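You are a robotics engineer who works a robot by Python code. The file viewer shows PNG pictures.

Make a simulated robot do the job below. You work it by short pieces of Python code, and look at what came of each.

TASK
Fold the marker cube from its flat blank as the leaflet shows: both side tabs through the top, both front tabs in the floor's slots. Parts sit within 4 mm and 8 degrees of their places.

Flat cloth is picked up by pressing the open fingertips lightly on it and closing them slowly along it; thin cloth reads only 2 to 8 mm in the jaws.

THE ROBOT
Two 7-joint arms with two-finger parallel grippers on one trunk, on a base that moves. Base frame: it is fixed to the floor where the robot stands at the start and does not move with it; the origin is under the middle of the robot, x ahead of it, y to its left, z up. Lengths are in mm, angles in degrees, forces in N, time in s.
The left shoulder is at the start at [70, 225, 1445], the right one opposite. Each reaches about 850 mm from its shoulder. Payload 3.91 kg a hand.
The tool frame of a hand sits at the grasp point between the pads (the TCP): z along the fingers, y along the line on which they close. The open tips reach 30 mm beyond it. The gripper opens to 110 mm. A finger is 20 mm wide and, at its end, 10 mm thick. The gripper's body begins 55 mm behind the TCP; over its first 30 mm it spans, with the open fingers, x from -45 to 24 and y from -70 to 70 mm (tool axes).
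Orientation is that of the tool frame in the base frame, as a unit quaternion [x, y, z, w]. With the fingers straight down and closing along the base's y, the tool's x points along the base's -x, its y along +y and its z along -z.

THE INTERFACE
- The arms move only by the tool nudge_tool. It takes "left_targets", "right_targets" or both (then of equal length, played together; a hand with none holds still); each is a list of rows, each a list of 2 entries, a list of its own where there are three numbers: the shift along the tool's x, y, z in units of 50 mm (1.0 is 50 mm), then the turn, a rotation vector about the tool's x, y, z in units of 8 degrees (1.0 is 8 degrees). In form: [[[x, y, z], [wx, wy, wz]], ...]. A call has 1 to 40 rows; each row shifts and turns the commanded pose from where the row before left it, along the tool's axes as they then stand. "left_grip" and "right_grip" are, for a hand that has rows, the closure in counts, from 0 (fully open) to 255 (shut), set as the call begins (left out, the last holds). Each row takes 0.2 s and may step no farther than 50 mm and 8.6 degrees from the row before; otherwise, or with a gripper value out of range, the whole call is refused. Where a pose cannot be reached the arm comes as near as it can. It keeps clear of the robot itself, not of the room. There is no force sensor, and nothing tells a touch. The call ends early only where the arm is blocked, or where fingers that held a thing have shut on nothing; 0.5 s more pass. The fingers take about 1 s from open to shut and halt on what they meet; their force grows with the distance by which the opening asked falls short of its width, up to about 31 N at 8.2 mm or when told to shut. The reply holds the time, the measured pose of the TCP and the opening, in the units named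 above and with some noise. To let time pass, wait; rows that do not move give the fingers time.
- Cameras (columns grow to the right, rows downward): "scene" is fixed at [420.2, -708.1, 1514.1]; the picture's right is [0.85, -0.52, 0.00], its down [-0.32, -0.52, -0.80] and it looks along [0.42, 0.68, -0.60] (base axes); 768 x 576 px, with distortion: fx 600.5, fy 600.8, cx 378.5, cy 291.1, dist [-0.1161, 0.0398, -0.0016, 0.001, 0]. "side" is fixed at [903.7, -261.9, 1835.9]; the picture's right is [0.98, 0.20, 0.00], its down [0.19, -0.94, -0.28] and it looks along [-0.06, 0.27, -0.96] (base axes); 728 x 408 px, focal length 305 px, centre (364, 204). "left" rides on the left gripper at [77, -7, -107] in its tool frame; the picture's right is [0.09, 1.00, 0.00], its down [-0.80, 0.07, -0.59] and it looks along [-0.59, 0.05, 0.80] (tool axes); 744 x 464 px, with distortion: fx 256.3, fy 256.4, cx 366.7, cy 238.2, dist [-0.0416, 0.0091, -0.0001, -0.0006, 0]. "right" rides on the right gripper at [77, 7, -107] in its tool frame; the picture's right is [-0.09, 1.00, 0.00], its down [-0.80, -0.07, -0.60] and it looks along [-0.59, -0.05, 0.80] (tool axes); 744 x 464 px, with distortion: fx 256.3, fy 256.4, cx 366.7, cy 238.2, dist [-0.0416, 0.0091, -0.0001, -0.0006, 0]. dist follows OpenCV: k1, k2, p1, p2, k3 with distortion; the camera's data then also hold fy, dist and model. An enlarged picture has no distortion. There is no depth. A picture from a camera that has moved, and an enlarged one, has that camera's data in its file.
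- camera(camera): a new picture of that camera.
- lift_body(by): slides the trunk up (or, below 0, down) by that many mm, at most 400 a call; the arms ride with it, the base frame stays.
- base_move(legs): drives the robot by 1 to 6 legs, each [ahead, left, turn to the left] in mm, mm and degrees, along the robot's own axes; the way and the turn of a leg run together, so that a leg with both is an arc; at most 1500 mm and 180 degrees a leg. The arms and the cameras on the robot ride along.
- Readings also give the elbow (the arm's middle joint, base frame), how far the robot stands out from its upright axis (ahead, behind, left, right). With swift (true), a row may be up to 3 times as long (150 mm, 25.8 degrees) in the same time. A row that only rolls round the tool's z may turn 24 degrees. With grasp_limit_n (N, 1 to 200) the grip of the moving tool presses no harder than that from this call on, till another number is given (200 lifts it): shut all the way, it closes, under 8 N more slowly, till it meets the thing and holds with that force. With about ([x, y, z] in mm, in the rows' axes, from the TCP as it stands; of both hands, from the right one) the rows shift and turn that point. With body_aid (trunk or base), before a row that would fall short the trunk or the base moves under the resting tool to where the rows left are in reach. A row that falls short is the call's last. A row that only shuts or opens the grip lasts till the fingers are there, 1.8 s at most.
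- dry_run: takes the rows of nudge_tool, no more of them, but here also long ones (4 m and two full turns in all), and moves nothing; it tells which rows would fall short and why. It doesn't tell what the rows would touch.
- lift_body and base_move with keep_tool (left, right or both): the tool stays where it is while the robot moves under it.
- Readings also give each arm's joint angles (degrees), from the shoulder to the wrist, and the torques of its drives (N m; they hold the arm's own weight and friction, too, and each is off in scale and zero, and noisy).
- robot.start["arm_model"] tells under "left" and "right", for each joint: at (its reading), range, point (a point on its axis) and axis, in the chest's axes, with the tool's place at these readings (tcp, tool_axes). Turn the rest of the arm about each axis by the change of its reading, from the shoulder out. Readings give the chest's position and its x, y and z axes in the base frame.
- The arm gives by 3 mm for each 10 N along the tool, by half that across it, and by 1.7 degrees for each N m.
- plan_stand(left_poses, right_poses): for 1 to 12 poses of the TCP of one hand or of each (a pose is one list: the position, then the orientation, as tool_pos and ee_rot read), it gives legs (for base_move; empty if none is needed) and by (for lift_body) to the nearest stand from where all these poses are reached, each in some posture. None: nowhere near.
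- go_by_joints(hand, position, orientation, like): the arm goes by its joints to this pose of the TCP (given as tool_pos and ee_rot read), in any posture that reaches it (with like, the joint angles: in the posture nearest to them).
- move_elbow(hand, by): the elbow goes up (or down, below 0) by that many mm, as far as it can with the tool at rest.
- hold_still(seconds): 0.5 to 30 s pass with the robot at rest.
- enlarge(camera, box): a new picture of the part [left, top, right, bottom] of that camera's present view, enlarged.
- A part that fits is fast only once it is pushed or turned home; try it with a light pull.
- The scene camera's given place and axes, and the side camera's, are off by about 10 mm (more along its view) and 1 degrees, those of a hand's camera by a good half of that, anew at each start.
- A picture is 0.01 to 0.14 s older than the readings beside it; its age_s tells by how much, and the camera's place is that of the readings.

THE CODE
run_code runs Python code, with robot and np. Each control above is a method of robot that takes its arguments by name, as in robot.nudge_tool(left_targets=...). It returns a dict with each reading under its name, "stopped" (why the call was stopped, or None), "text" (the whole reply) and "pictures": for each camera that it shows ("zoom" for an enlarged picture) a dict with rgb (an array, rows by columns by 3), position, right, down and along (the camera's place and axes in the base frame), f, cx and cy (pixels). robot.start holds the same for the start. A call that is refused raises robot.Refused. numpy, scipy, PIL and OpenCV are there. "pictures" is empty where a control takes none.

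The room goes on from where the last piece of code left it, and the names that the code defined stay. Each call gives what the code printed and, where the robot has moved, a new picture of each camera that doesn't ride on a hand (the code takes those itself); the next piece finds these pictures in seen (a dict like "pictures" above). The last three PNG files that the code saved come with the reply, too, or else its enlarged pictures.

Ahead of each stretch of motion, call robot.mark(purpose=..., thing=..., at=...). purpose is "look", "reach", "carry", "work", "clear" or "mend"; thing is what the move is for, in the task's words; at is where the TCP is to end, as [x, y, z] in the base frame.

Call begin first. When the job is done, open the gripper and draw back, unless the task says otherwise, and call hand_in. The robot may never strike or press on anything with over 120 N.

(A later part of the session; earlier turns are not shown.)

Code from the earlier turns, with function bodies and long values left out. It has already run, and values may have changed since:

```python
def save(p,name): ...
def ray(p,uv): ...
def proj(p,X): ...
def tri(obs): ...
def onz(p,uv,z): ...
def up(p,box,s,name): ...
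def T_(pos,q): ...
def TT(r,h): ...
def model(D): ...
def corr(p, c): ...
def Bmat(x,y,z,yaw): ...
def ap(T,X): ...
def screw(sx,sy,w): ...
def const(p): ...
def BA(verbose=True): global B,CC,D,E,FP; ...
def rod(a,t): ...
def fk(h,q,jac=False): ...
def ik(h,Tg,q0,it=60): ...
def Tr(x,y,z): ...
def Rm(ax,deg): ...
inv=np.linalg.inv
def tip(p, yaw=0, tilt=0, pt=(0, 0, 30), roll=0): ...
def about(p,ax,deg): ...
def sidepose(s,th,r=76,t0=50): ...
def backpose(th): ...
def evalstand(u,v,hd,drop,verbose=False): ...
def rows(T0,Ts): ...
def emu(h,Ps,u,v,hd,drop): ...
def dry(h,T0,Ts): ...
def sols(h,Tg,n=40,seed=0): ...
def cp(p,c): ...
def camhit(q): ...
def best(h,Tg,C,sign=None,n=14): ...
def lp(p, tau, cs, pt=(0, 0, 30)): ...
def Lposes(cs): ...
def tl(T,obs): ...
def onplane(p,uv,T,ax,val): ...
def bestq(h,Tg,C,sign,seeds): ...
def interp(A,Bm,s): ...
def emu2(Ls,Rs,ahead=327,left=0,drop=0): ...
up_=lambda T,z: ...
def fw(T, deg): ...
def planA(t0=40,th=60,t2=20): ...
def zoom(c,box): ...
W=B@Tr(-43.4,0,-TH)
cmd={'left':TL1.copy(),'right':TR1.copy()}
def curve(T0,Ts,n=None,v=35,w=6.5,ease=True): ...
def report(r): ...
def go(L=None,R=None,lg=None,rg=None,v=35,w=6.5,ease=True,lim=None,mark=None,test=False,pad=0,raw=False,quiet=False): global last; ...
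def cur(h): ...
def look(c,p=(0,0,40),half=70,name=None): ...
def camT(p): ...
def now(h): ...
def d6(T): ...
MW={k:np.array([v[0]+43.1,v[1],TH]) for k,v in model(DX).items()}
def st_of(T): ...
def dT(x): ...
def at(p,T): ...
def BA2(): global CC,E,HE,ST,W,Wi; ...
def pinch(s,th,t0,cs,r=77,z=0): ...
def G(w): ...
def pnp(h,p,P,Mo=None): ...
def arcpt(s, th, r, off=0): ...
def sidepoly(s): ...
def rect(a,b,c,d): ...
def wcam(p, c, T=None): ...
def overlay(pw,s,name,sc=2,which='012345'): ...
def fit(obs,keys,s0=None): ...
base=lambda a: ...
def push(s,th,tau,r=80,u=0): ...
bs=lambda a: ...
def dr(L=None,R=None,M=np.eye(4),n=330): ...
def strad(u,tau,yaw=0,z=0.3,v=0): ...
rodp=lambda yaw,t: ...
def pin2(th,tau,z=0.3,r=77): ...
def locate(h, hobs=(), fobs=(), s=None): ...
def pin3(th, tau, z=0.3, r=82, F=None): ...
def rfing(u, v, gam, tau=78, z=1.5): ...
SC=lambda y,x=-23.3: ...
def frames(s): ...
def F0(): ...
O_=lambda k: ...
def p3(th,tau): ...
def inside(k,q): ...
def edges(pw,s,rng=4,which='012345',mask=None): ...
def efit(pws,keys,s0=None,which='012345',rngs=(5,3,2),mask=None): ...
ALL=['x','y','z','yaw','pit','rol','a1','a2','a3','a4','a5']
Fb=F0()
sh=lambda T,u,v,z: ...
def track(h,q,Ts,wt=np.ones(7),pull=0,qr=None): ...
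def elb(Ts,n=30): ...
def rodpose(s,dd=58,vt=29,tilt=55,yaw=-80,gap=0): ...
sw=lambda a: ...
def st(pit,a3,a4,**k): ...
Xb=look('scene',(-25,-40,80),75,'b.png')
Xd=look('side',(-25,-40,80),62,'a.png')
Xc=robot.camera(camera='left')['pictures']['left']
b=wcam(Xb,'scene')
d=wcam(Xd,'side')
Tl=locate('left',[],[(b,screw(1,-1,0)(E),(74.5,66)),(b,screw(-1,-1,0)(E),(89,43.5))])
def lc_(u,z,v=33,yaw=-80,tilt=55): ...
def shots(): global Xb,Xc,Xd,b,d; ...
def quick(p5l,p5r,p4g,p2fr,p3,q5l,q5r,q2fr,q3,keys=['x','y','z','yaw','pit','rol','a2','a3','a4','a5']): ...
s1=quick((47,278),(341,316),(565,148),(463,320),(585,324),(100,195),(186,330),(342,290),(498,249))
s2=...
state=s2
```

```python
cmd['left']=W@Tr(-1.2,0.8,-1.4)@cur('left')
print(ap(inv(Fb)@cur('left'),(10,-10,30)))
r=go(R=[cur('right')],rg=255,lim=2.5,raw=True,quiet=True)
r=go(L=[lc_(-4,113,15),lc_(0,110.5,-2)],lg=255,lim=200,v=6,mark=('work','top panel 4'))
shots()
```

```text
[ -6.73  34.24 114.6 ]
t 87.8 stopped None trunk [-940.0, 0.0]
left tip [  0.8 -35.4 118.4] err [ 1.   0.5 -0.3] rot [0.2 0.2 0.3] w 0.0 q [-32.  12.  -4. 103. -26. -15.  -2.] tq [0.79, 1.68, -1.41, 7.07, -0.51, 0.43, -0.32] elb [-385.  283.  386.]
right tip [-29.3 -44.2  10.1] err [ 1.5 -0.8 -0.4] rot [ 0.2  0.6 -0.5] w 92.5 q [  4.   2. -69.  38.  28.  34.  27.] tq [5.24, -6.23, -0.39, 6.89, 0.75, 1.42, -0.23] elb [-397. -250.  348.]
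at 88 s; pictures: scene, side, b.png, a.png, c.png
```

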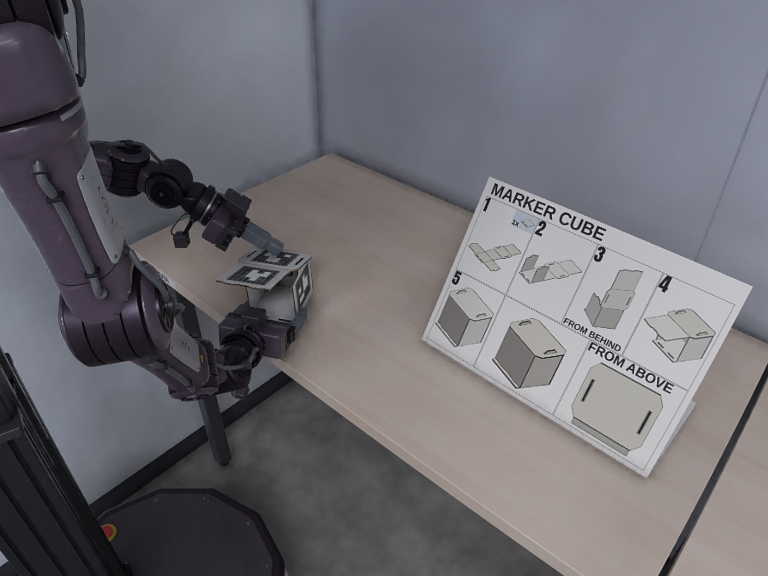

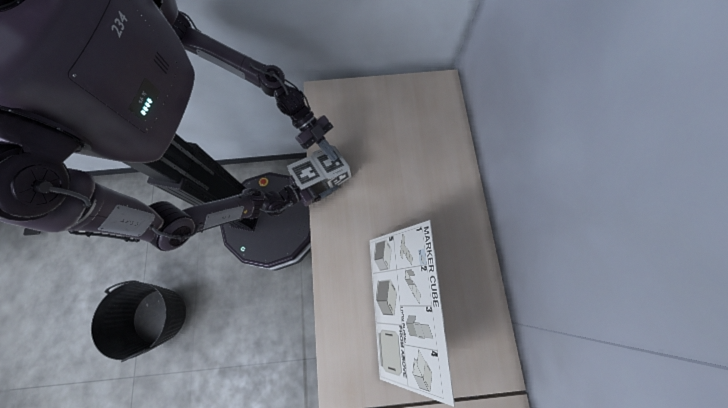

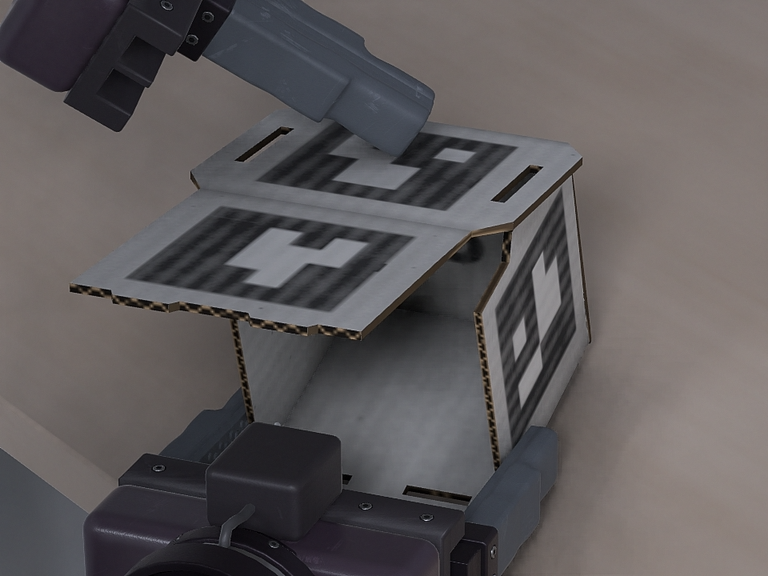

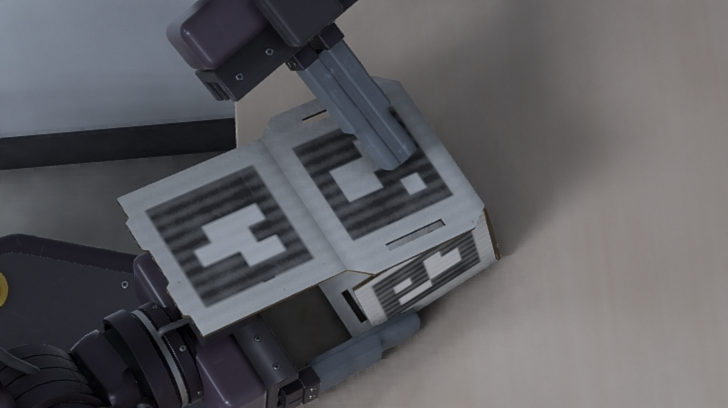

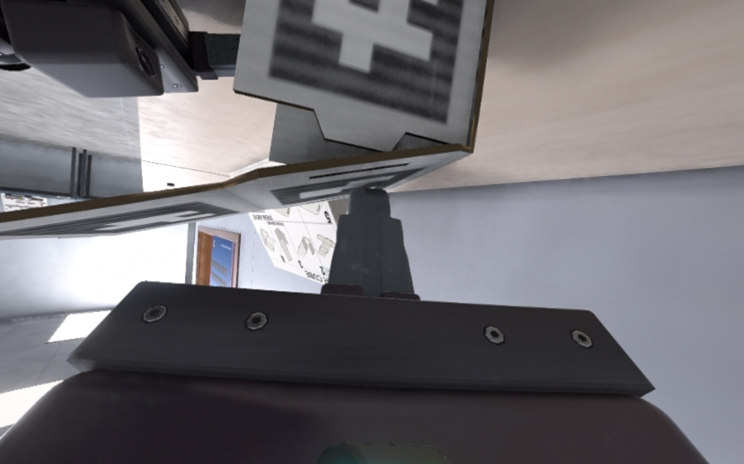

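```python
s1=quick((69,285),(360,331),(582,157),(482,313),(592,342),(116,198),(200,334),(354,289),(501,258))
for a1 in(89.5,91.5): s2=efit([b,d],ALL,dict(s1,a1=a1,a5=-.3))
state=s2;overlay(b,state,'a.png')
print(ap(inv(Fb)@frames(state)['0'],[(-56,45,0),(-56,-45,0),(45,45,0),(45,-45,0)]))
```

```text
{'x': -12.24, 'y': -36.76, 'z': 6.49, 'yaw': 24.92, 'pit': -2.88, 'rol': -0.67, 'a2': 89.64, 'a3': 91.38, 'a4': 65.28, 'a5': 9.21} rms 1.08
{'x': -12.1, 'y': -36.08, 'z': 8.22, 'yaw': 24.71, 'pit': -3.55, 'rol': -0.3, 'a1': 91.46, 'a2': 89.38, 'a3': 90.45, 'a4': 70.61, 'a5': -9.01} n 441 med 0.3
{'x': -12.09, 'y': -36.07, 'z': 8.21, 'yaw': 24.7, 'pit': -3.56, 'rol': -0.3, 'a1': 91.51, 'a2': 89.37, 'a3': 90.45, 'a4': 70.61, 'a5': -9.76} n 448 med 0.3
[[-54.87  45.22   1.71]
 [-56.68 -44.76   2.18]
 [ 45.92  43.22   7.98]
 [ 44.1  -46.76   8.44]]
at 88 s; pictures: a.png
```

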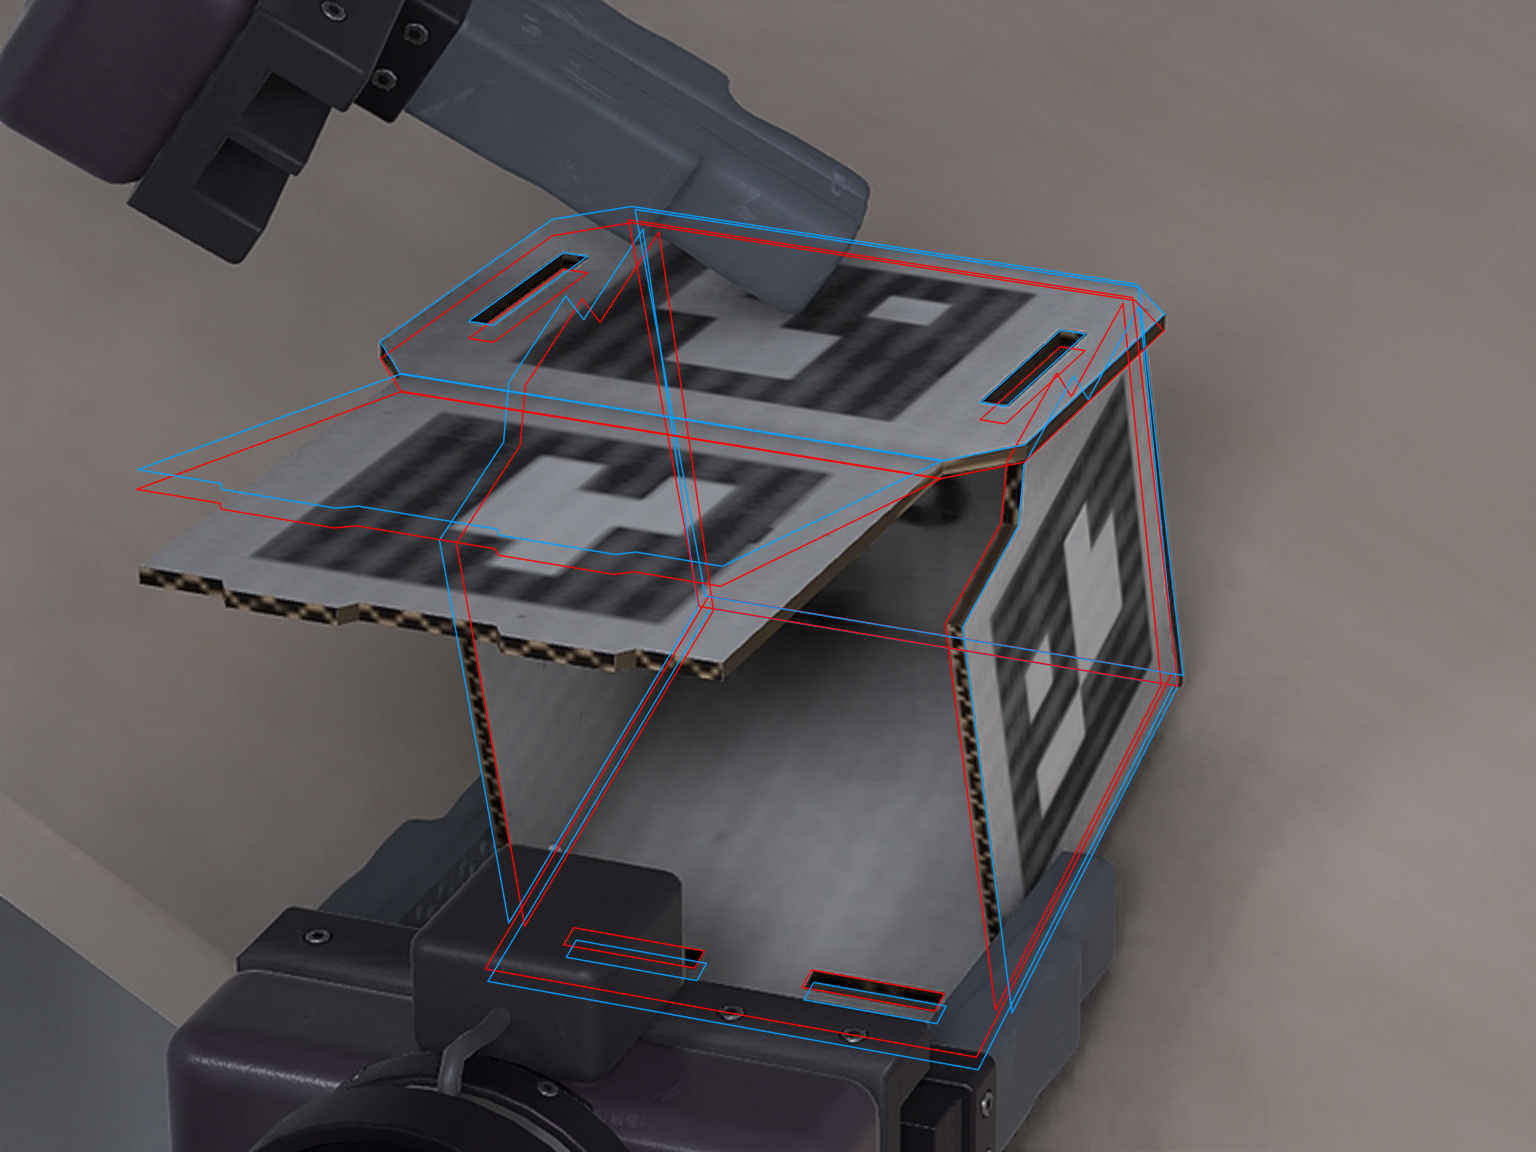

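```python
state=efit([b,d],ALL,dict(state,a5=.3))
print(ap(inv(frames(state)['4'])@cur('left'),(10,-10,30))-[135,0,0])
def rollR(deg,dz=0,dv=0,du=0): return Fb@Tr(du,dv,dz)@about((0,0,3),'x',deg)@inv(Fb)@cur('right')
r=go(R=[rollR(-0.75,1.0)],L=[lc_(6,105,-1),lc_(8.5,100,-0.5)],v=3,mark=('work','top panel 4'))
shots()
def auto(s0,keys=ALL,tries=({},)):
    best=None
    for t in tries:
        s=efit([b,d],keys,dict(s0,**t),rngs=(8,5,3,2));n=sum(len(edges(p,s,1.5)) for p in(b,d))
        if best is None or n>best[0]: best=(n,s)
    return best[1]
state=auto(dict(state,z=.3,pit=0,rol=0,a4=75,a5=.3,y=-35.5,yaw=25.2),tries=({},{'a4':77},{'a4':73,'z':2}));overlay(b,state,'o.png')
```

```text
{'x': -12.15, 'y': -36.1, 'z': 8.23, 'yaw': 24.8, 'pit': -3.53, 'rol': -0.26, 'a1': 91.4, 'a2': 89.44, 'a3': 90.36, 'a4': 70.73, 'a5': -0.07} n 552 med 0.28
[40.25 -1.6   1.18]
t 89.3 stopped None trunk [-940.0, 0.0]
left tip [  8.2 -32.  110.4] err [ 1.3 -1.1  2.2] rot [-0.2 -0.1  0.1] w 0.0 q [-30.  12.  -4. 101. -26. -13.  -2.] tq [-0.61, 2.79, -0.31, 4.19, -0.37, -0.5, -0.34] elb [-377.  278.  380.]
right tip [-29.9 -43.3  12.7] err [1.  0.1 1.3] rot [ 0.4  1.1 -0.6] w 92.5 q [  4.   3. -70.  39.  28.  33.  27.] tq [6.82, -6.51, 0.42, 7.94, 1.21, 1.75, -0.17] elb [-400. -250.  345.]
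{'x': -12.77, 'y': -36.0, 'z': 0.53, 'yaw': 24.53, 'pit': 1.9, 'rol': -0.32, 'a1': 91.42, 'a2': 89.92, 'a3': 90.51, 'a4': 75.0, 'a5': -170.95} n 389 med 0.23
{'x': -12.74, 'y': -35.97, 'z': 0.74, 'yaw': 24.69, 'pit': 1.77, 'rol': -0.25, 'a1': 91.35, 'a2': 89.96, 'a3': 90.35, 'a4': 75.09, 'a5': -0.13} n 562 med 0.32
{'x': -12.74, 'y': -35.96, 'z': 0.72, 'yaw': 24.69, 'pit': 1.77, 'rol': -0.25, 'a1': 91.35, 'a2': 89.95, 'a3': 90.32, 'a4': 75.12, 'a5': -0.12} n 571 med 0.33
at 89 s; pictures: scene, side, a.png, c.png, o.png
```

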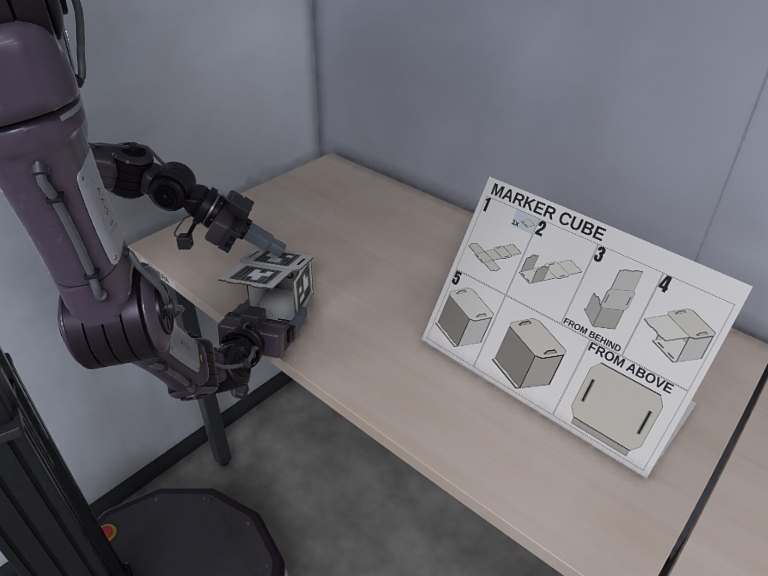

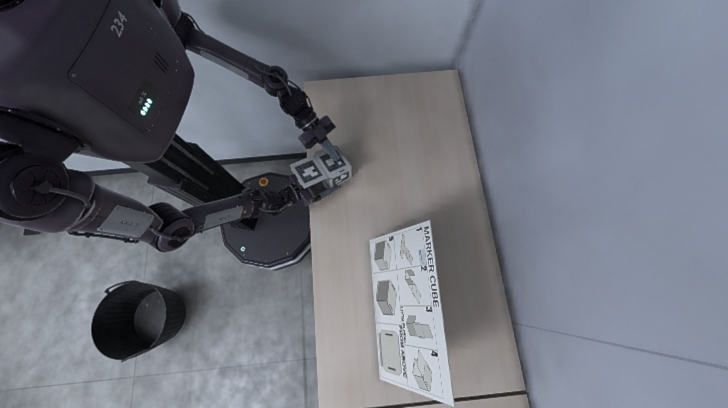

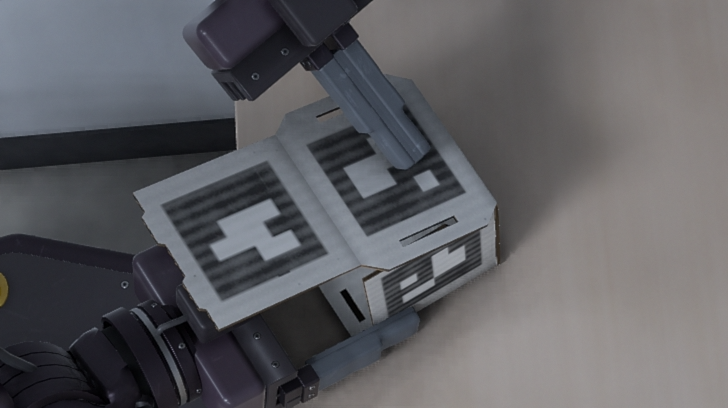

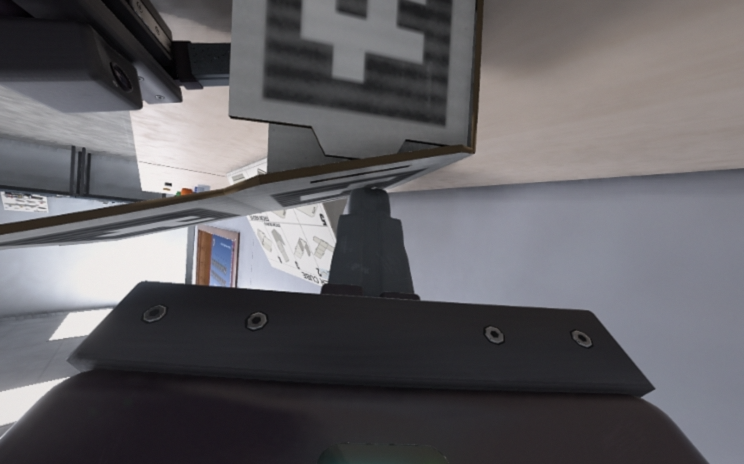

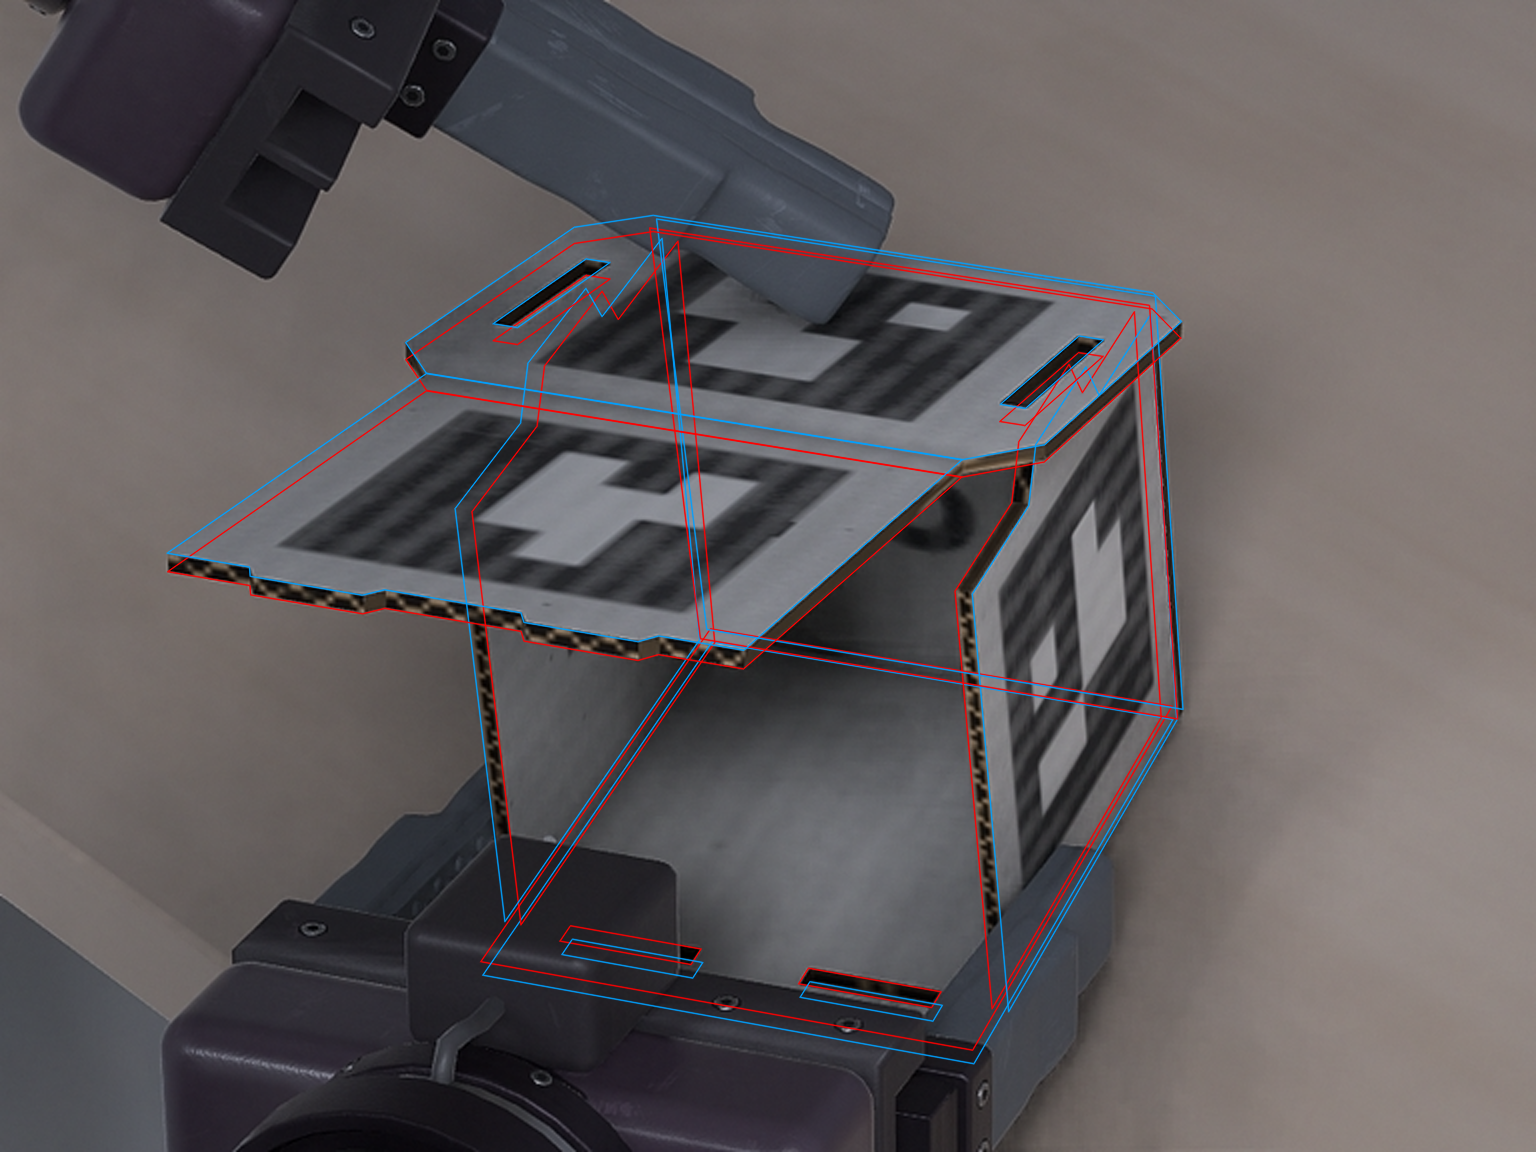

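```python
r=go(R=[rollR(-0.6,0)],rg=255,lim=1.3,raw=True,pad=1,mark=('work','sides 1 and 2'),quiet=True)
r=go(L=[lc_(9,104.5,0)],v=3,mark=('work','top panel 4'))
shots()
state=auto(dict(state,a4=72),tries=({},{'a4':70},{'a4':74}));overlay(b,state,'o.png')
```

```text
t 90.9 stopped None trunk [-940.0, 0.0]
left tip [  7.5 -29.1 113. ] err [0.4 1.  0.3] rot [-0.   0.2  0.1] w 0.0 q [-30.  12.  -4. 102. -27. -14.  -1.] tq [0.3, 3.34, -0.31, 6.94, -0.43, 0.2, -0.28] elb [-379.  281.  382.]
right tip [-28.3 -41.1  11.7] err [2.6 2.2 0.2] rot [0.1 0.7 0.1] w 92.5 q [  4.   3. -70.  39.  28.  33.  26.] tq [5.99, -4.97, 0.79, 6.51, 1.08, 0.93, 0.02] elb [-395. -252.  346.]
{'x': -12.33, 'y': -34.51, 'z': 1.21, 'yaw': 25.46, 'pit': 1.03, 'rol': -0.57, 'a1': 91.22, 'a2': 90.63, 'a3': 90.39, 'a4': 73.2, 'a5': -0.15} n 575 med 0.33
{'x': -12.31, 'y': -34.49, 'z': 1.2, 'yaw': 25.46, 'pit': 1.02, 'rol': -0.56, 'a1': 91.22, 'a2': 90.65, 'a3': 90.39, 'a4': 73.19, 'a5': -0.15} n 573 med 0.32
{'x': -12.45, 'y': -34.66, 'z': 1.21, 'yaw': 25.49, 'pit': 1.62, 'rol': -0.6, 'a1': 90.95, 'a2': 90.38, 'a3': 90.89, 'a4': 73.27, 'a5': -0.12} n 575 med 0.32
at 91 s; pictures: scene, side, a.png, c.png, o.png
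```

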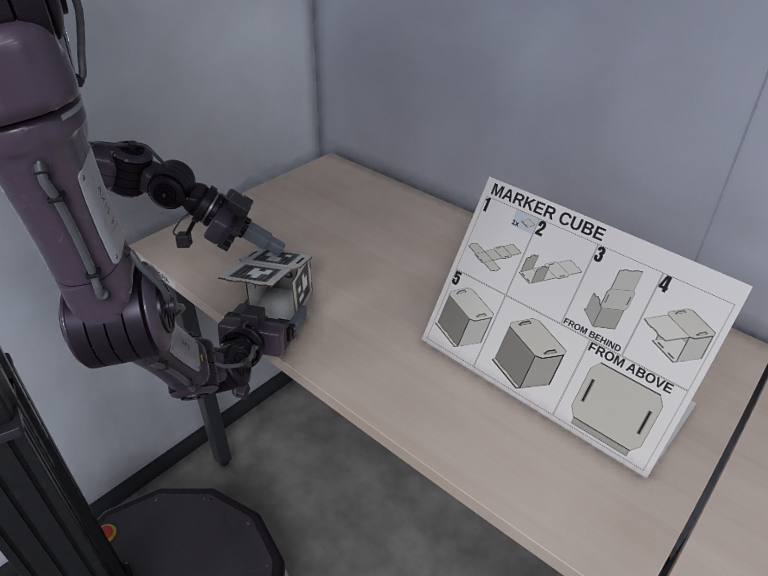

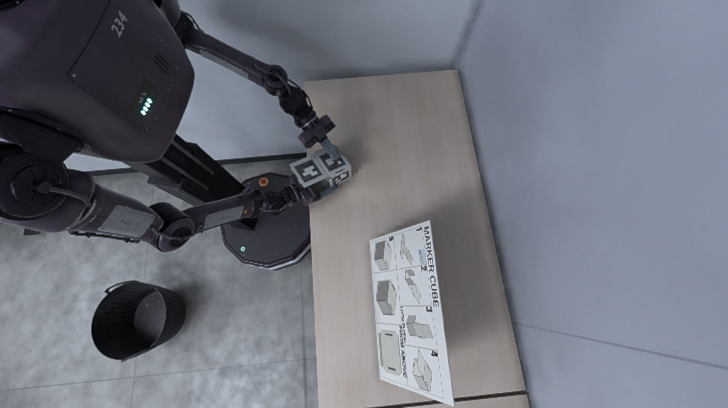

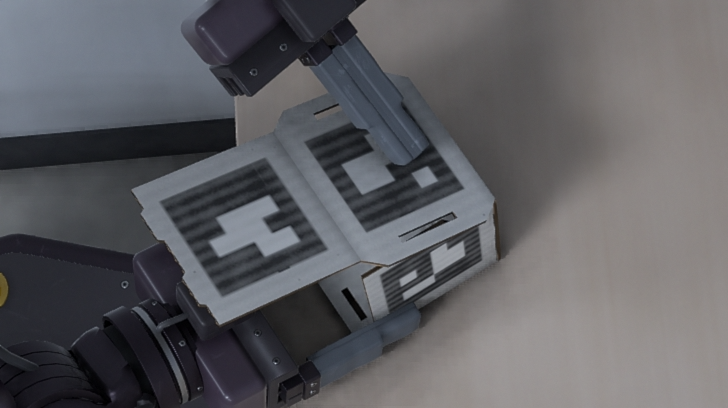

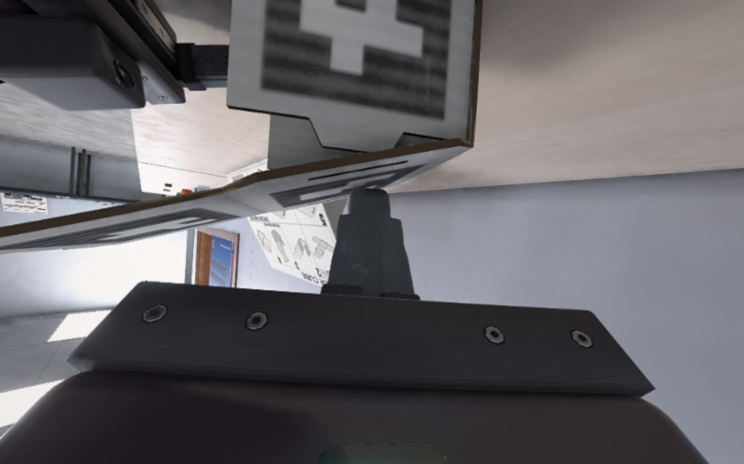

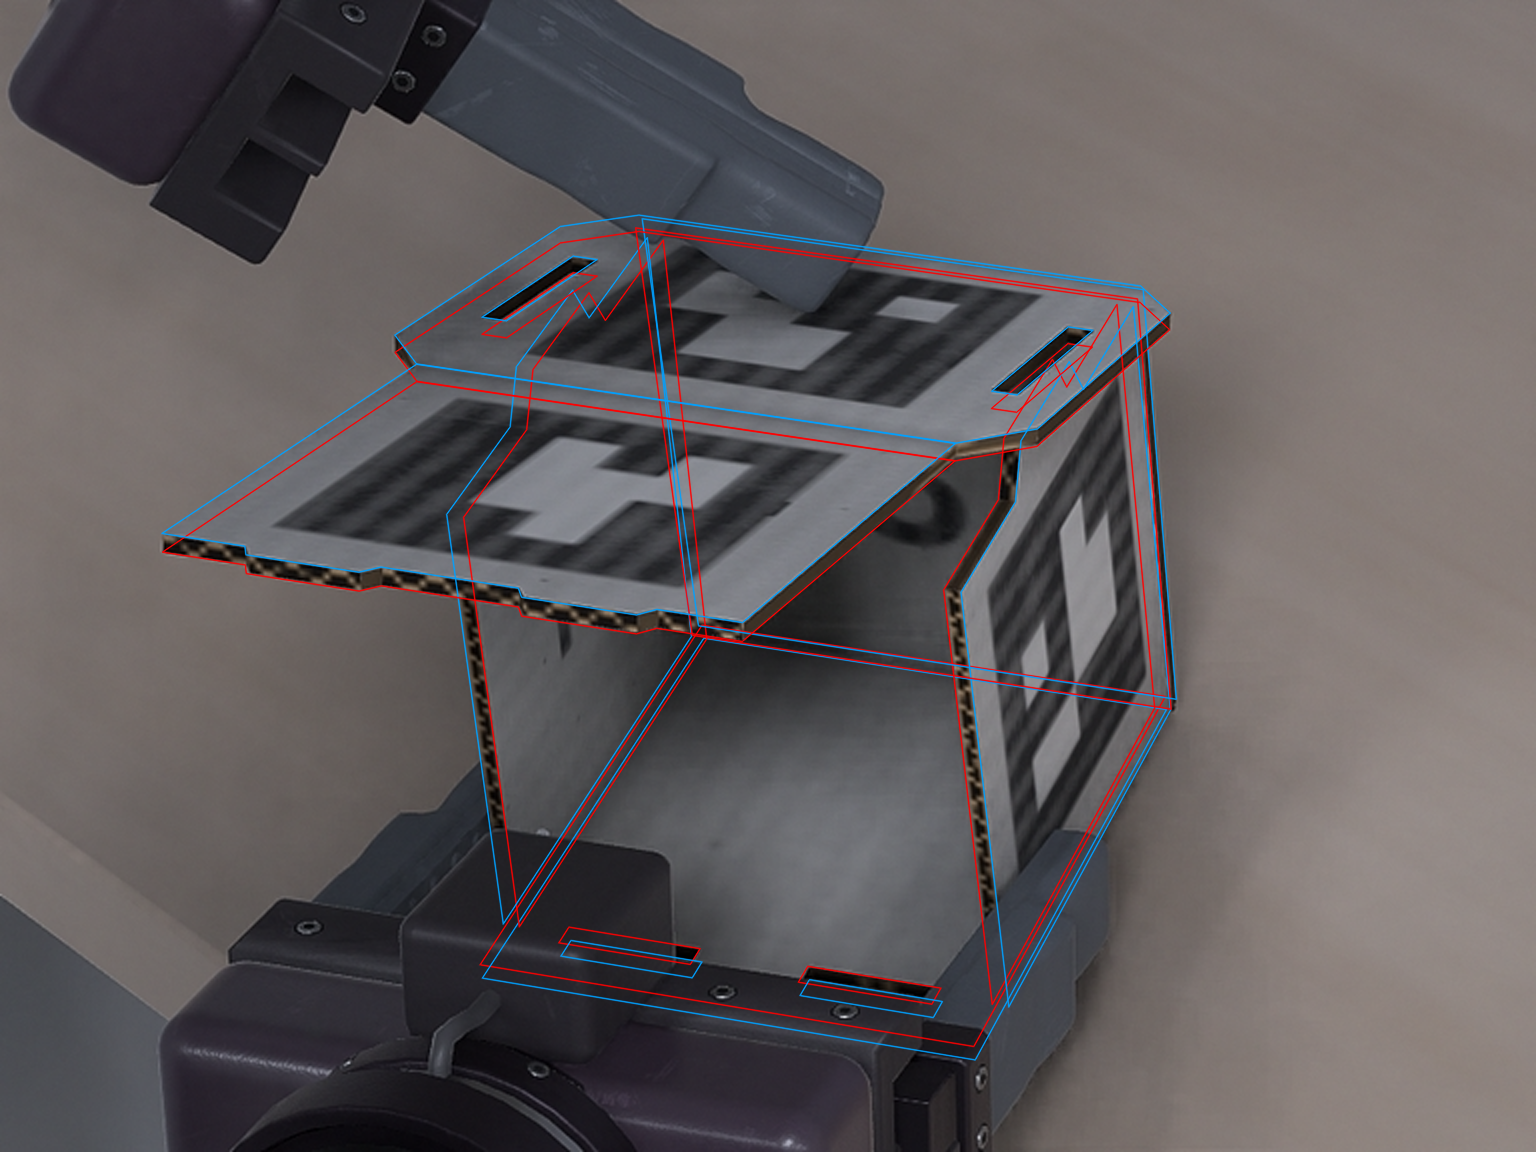

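```python
r=go(R=[rollR(-0.1)],rg=39,lim=8,raw=True,pad=2,mark=('work','sides 1 and 2'))
shots()
state=auto(dict(state,a1=90,a2=90),tries=({},{'a1':91,'a2':90.5},{'a1':87,'a2':87}));overlay(b,state,'o.png')
```

```text
t 92.7 stopped None trunk [-940.0, 0.0]
left tip [  7.6 -29.4 112.8] err [0.5 0.8 0.1] rot [-0.   0.2  0.1] w 0.0 q [-30.  12.  -4. 102. -27. -14.  -1.] tq [1.3, 2.58, -0.05, 6.42, -0.15, 0.35, -0.32] elb [-379.  281.  382.]
right tip [-28.8 -41.5  12.1] err [2.1 1.8 0.6] rot [ 0.2  0.5 -0.1] w 98.6 q [  4.   3. -70.  39.  28.  33.  26.] tq [5.59, -3.63, 0.53, 5.76, 0.69, 0.56, -0.04] elb [-398. -252.  349.]
{'x': -12.13, 'y': -33.08, 'z': 0.49, 'yaw': 24.5, 'pit': 1.11, 'rol': 0.05, 'a1': 85.34, 'a2': 90.67, 'a3': 90.99, 'a4': 72.08, 'a5': -0.18} n 460 med 0.3
{'x': -10.97, 'y': -32.43, 'z': 0.37, 'yaw': 24.54, 'pit': 0.43, 'rol': 0.08, 'a1': 85.66, 'a2': 94.69, 'a3': 91.2, 'a4': 71.11, 'a5': -0.1} n 456 med 0.31
{'x': -11.13, 'y': -32.43, 'z': 0.23, 'yaw': 24.56, 'pit': 0.69, 'rol': 0.09, 'a1': 85.61, 'a2': 88.66, 'a3': 91.35, 'a4': 71.14, 'a5': -0.01} n 454 med 0.33
at 93 s; pictures: scene, side, a.png, c.png, o.png
```

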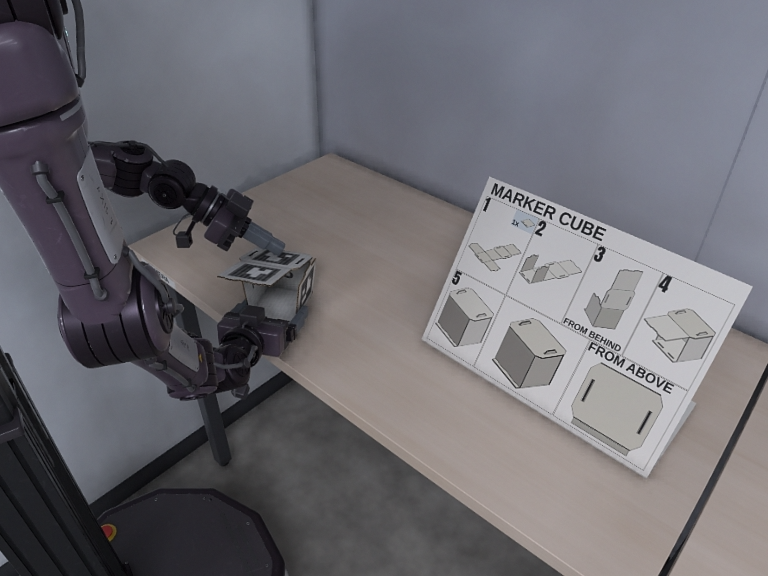

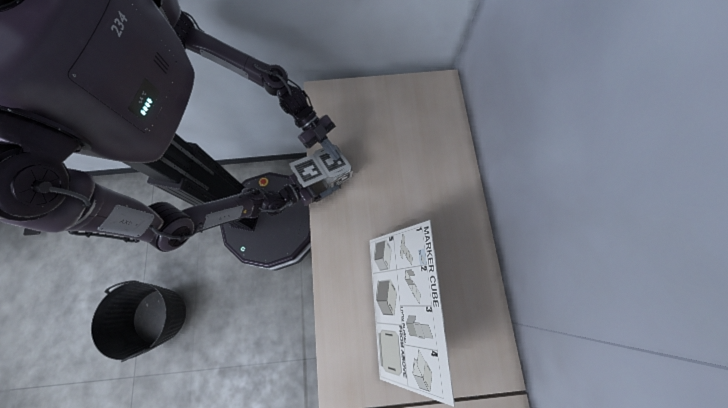

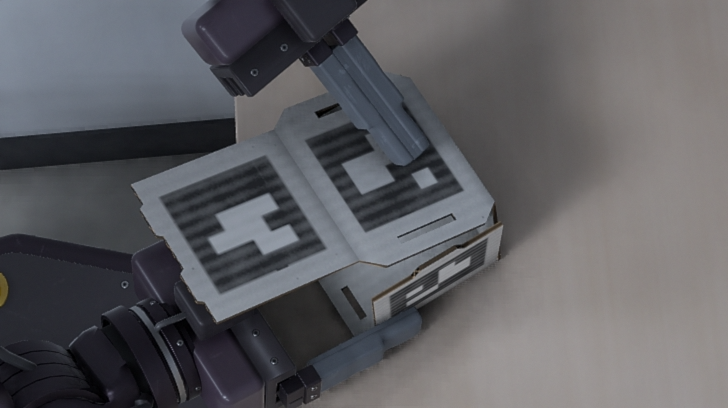

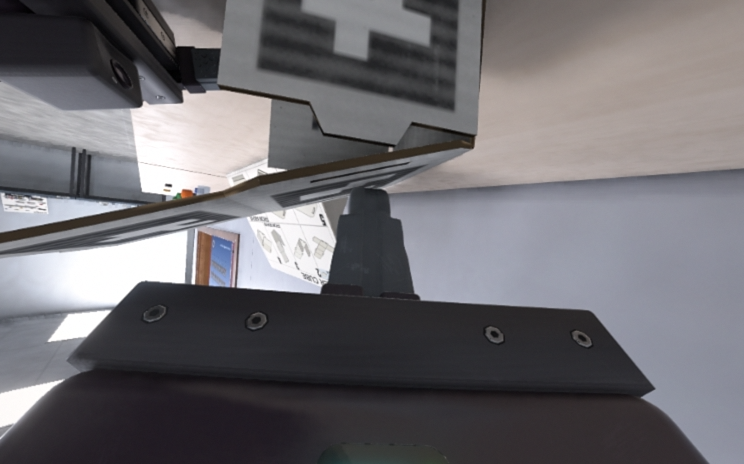

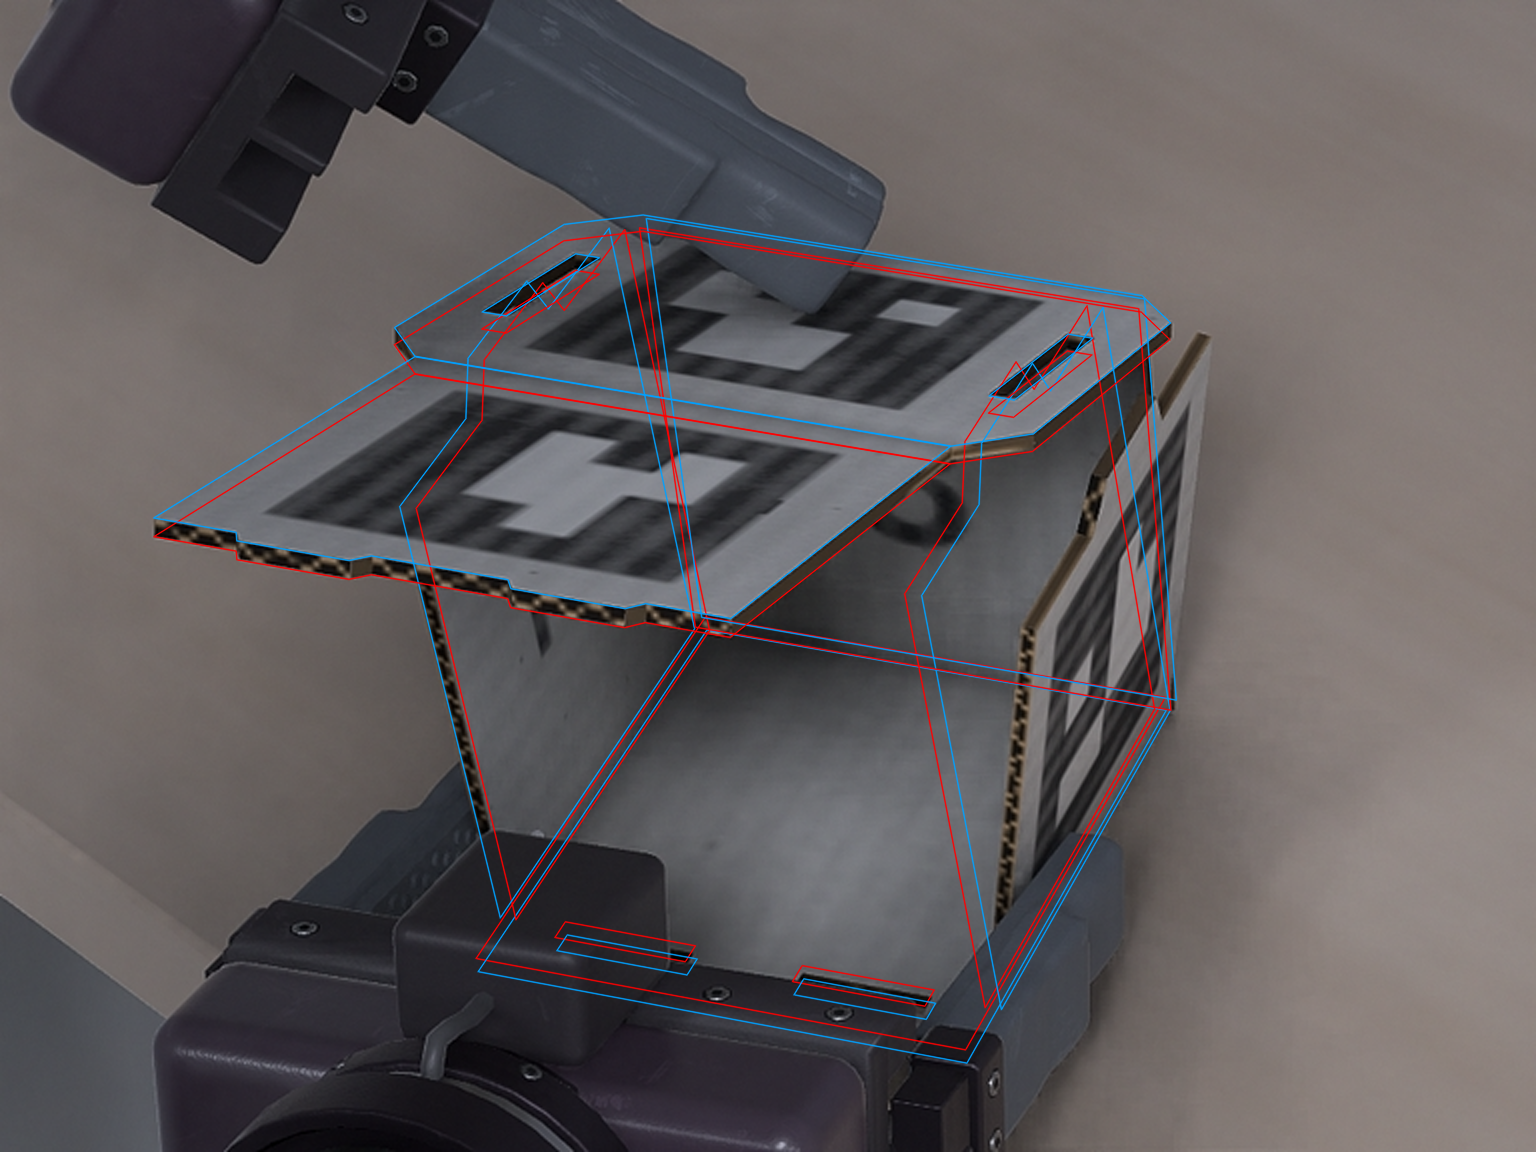

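```python
shots()
state=auto(dict(state,a1=85.6,a2=80,x=-12,y=-33.3,yaw=24.8,a3=91.2,a4=72),tries=({},{'a2':81},{'a2':79,'pit':0.3}));overlay(b,state,'o.png')
```

```text
{'x': -12.01, 'y': -33.0, 'z': 0.5, 'yaw': 24.49, 'pit': -0.07, 'rol': 0.06, 'a1': 86.19, 'a2': 81.22, 'a3': 89.87, 'a4': 72.04, 'a5': -0.21} n 641 med 0.3
{'x': -12.01, 'y': -33.01, 'z': 0.5, 'yaw': 24.49, 'pit': -0.07, 'rol': 0.06, 'a1': 86.19, 'a2': 81.22, 'a3': 89.87, 'a4': 72.04, 'a5': -0.21} n 642 med 0.29
{'x': -12.0, 'y': -33.0, 'z': 0.49, 'yaw': 24.48, 'pit': -0.07, 'rol': 0.06, 'a1': 86.19, 'a2': 81.22, 'a3': 89.87, 'a4': 72.04, 'a5': -0.21} n 638 med 0.3
at 93 s; pictures: a.png, c.png, o.png
```

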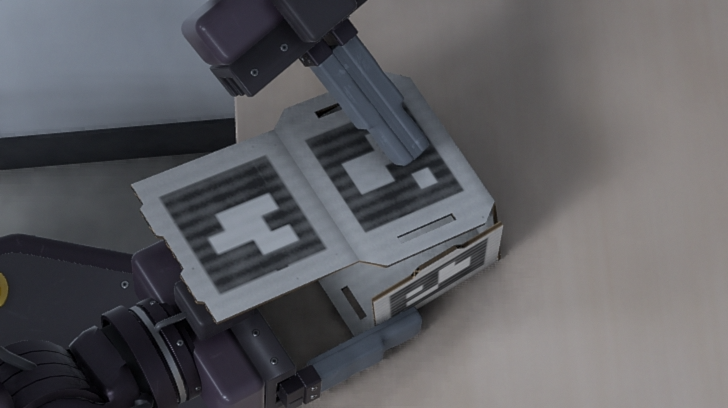

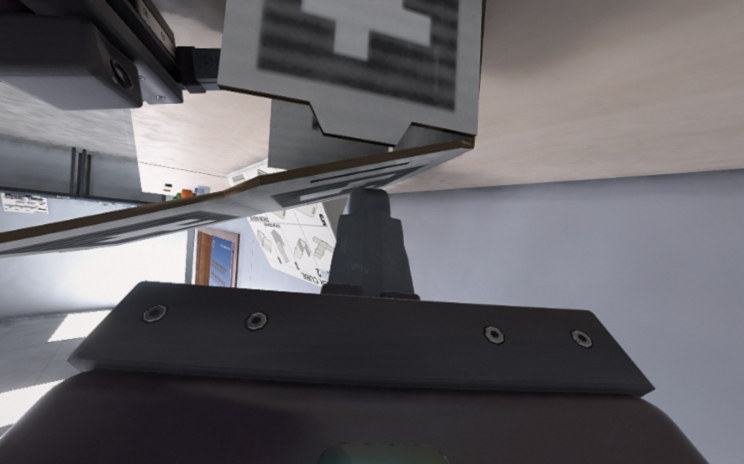

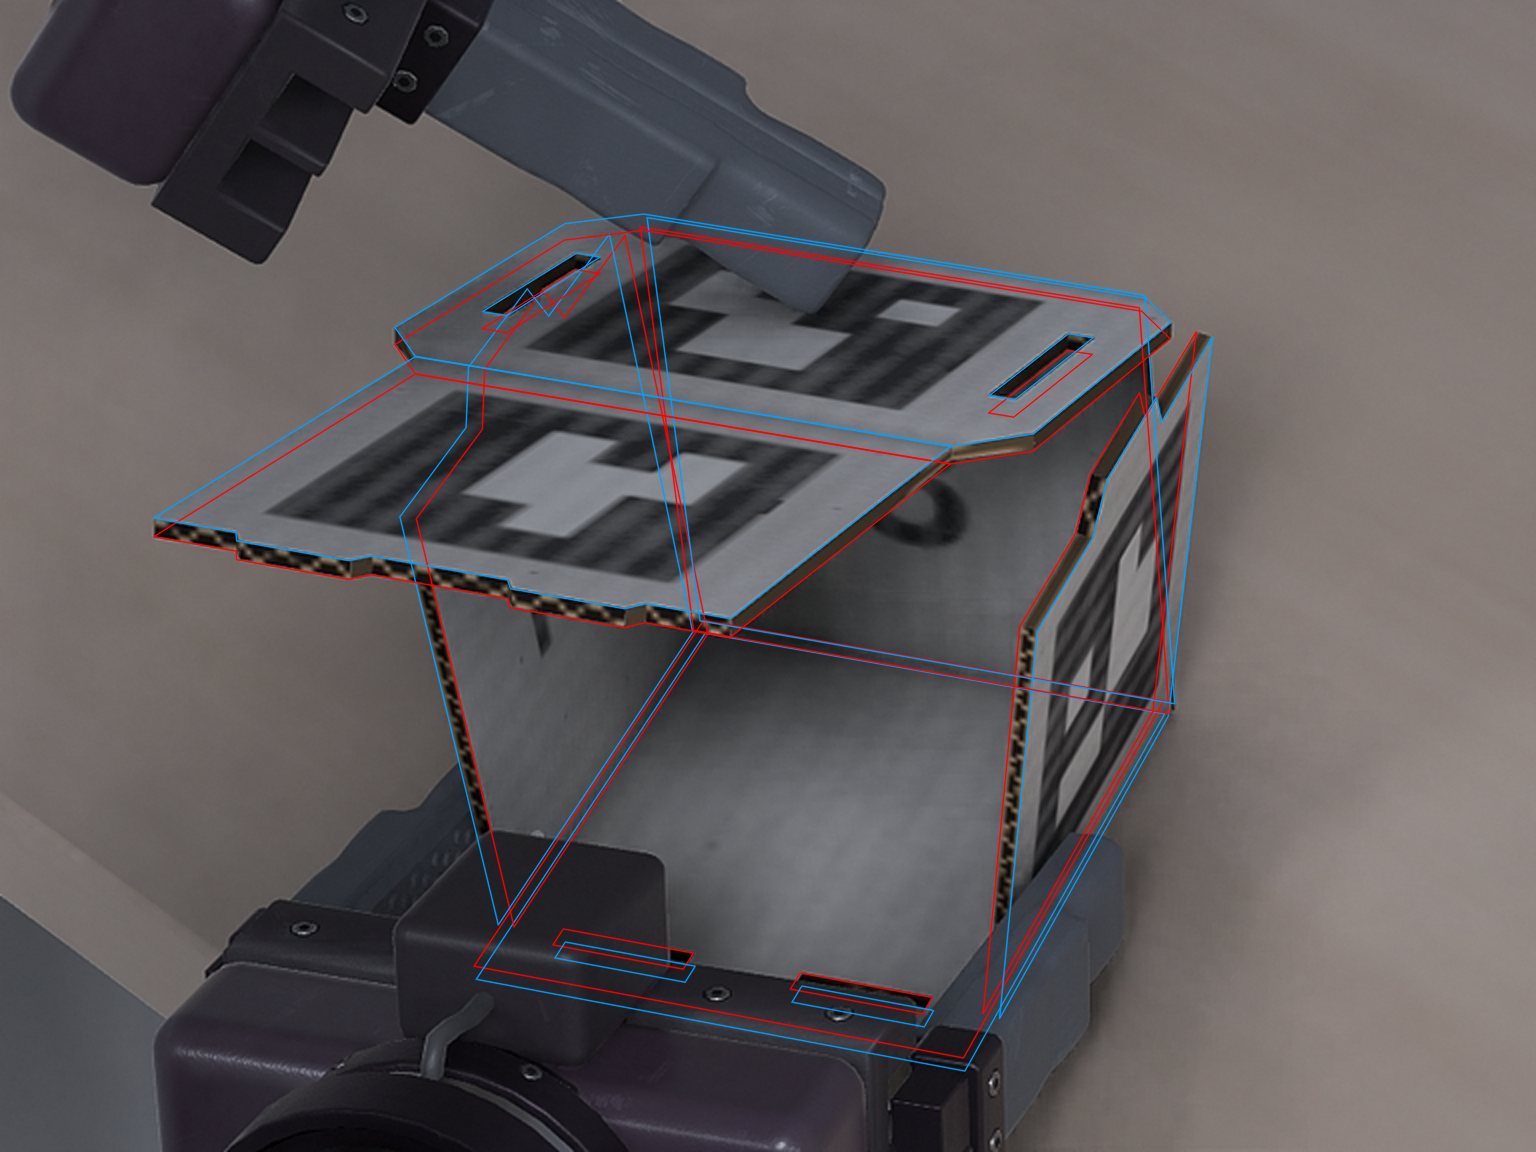

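```python
Rn=Fb@about((-32,0,0),'z',-0.6)@inv(Fb)@rollR(0.3,dv=0.8)
r=go(R=[Rn],L=[lc_(10.2,104.5,0.3)],raw=True,mark=('work','sides 1 and 2','right'),quiet=True)
r=go(R=[Rn],rg=255,lim=3.5,raw=True)
shots()
g=90-(r['right_width']-93)/2/25.5*57.3
state=auto(dict(state,a1=g,a2=g),tries=({},{'a1':g+1,'a2':g-1},{'a3':89,'a4':73}));overlay(b,state,'o.png')
```

```text
t 95.2 stopped None trunk [-940.0, 0.0]
left tip [  8.1 -29.5 112.9] err [ 0.1 -0.1  0.2] rot [-0.   0.2  0.1] w 0.0 q [-30.  12.  -3. 101. -27. -14.  -1.] tq [0.77, 2.71, 0.15, 6.44, -0.25, 0.23, -0.32] elb [-378.  281.  383.]
right tip [-29.1 -41.8  12.8] err [2.1 0.9 1.4] rot [-0.   0.7  0.1] w 92.2 q [  4.   3. -70.  39.  28.  33.  26.] tq [6.15, -4.15, 0.95, 5.7, 0.77, 0.37, -0.02] elb [-398. -250.  345.]
{'x': -10.5, 'y': -33.74, 'z': 0.74, 'yaw': 25.04, 'pit': -0.17, 'rol': -0.06, 'a1': 90.95, 'a2': 92.17, 'a3': 90.3, 'a4': 70.98, 'a5': -0.24} n 576 med 0.31
{'x': -10.51, 'y': -33.74, 'z': 0.74, 'yaw': 25.04, 'pit': -0.16, 'rol': -0.06, 'a1': 90.53, 'a2': 92.17, 'a3': 90.3, 'a4': 71.0, 'a5': -0.24} n 573 med 0.29
{'x': -10.5, 'y': -33.74, 'z': 0.74, 'yaw': 25.04, 'pit': -0.17, 'rol': -0.06, 'a1': 90.94, 'a2': 92.17, 'a3': 90.3, 'a4': 70.98, 'a5': -0.24} n 577 med 0.31
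at 95 s; pictures: scene, side, a.png, c.png, o.png
```

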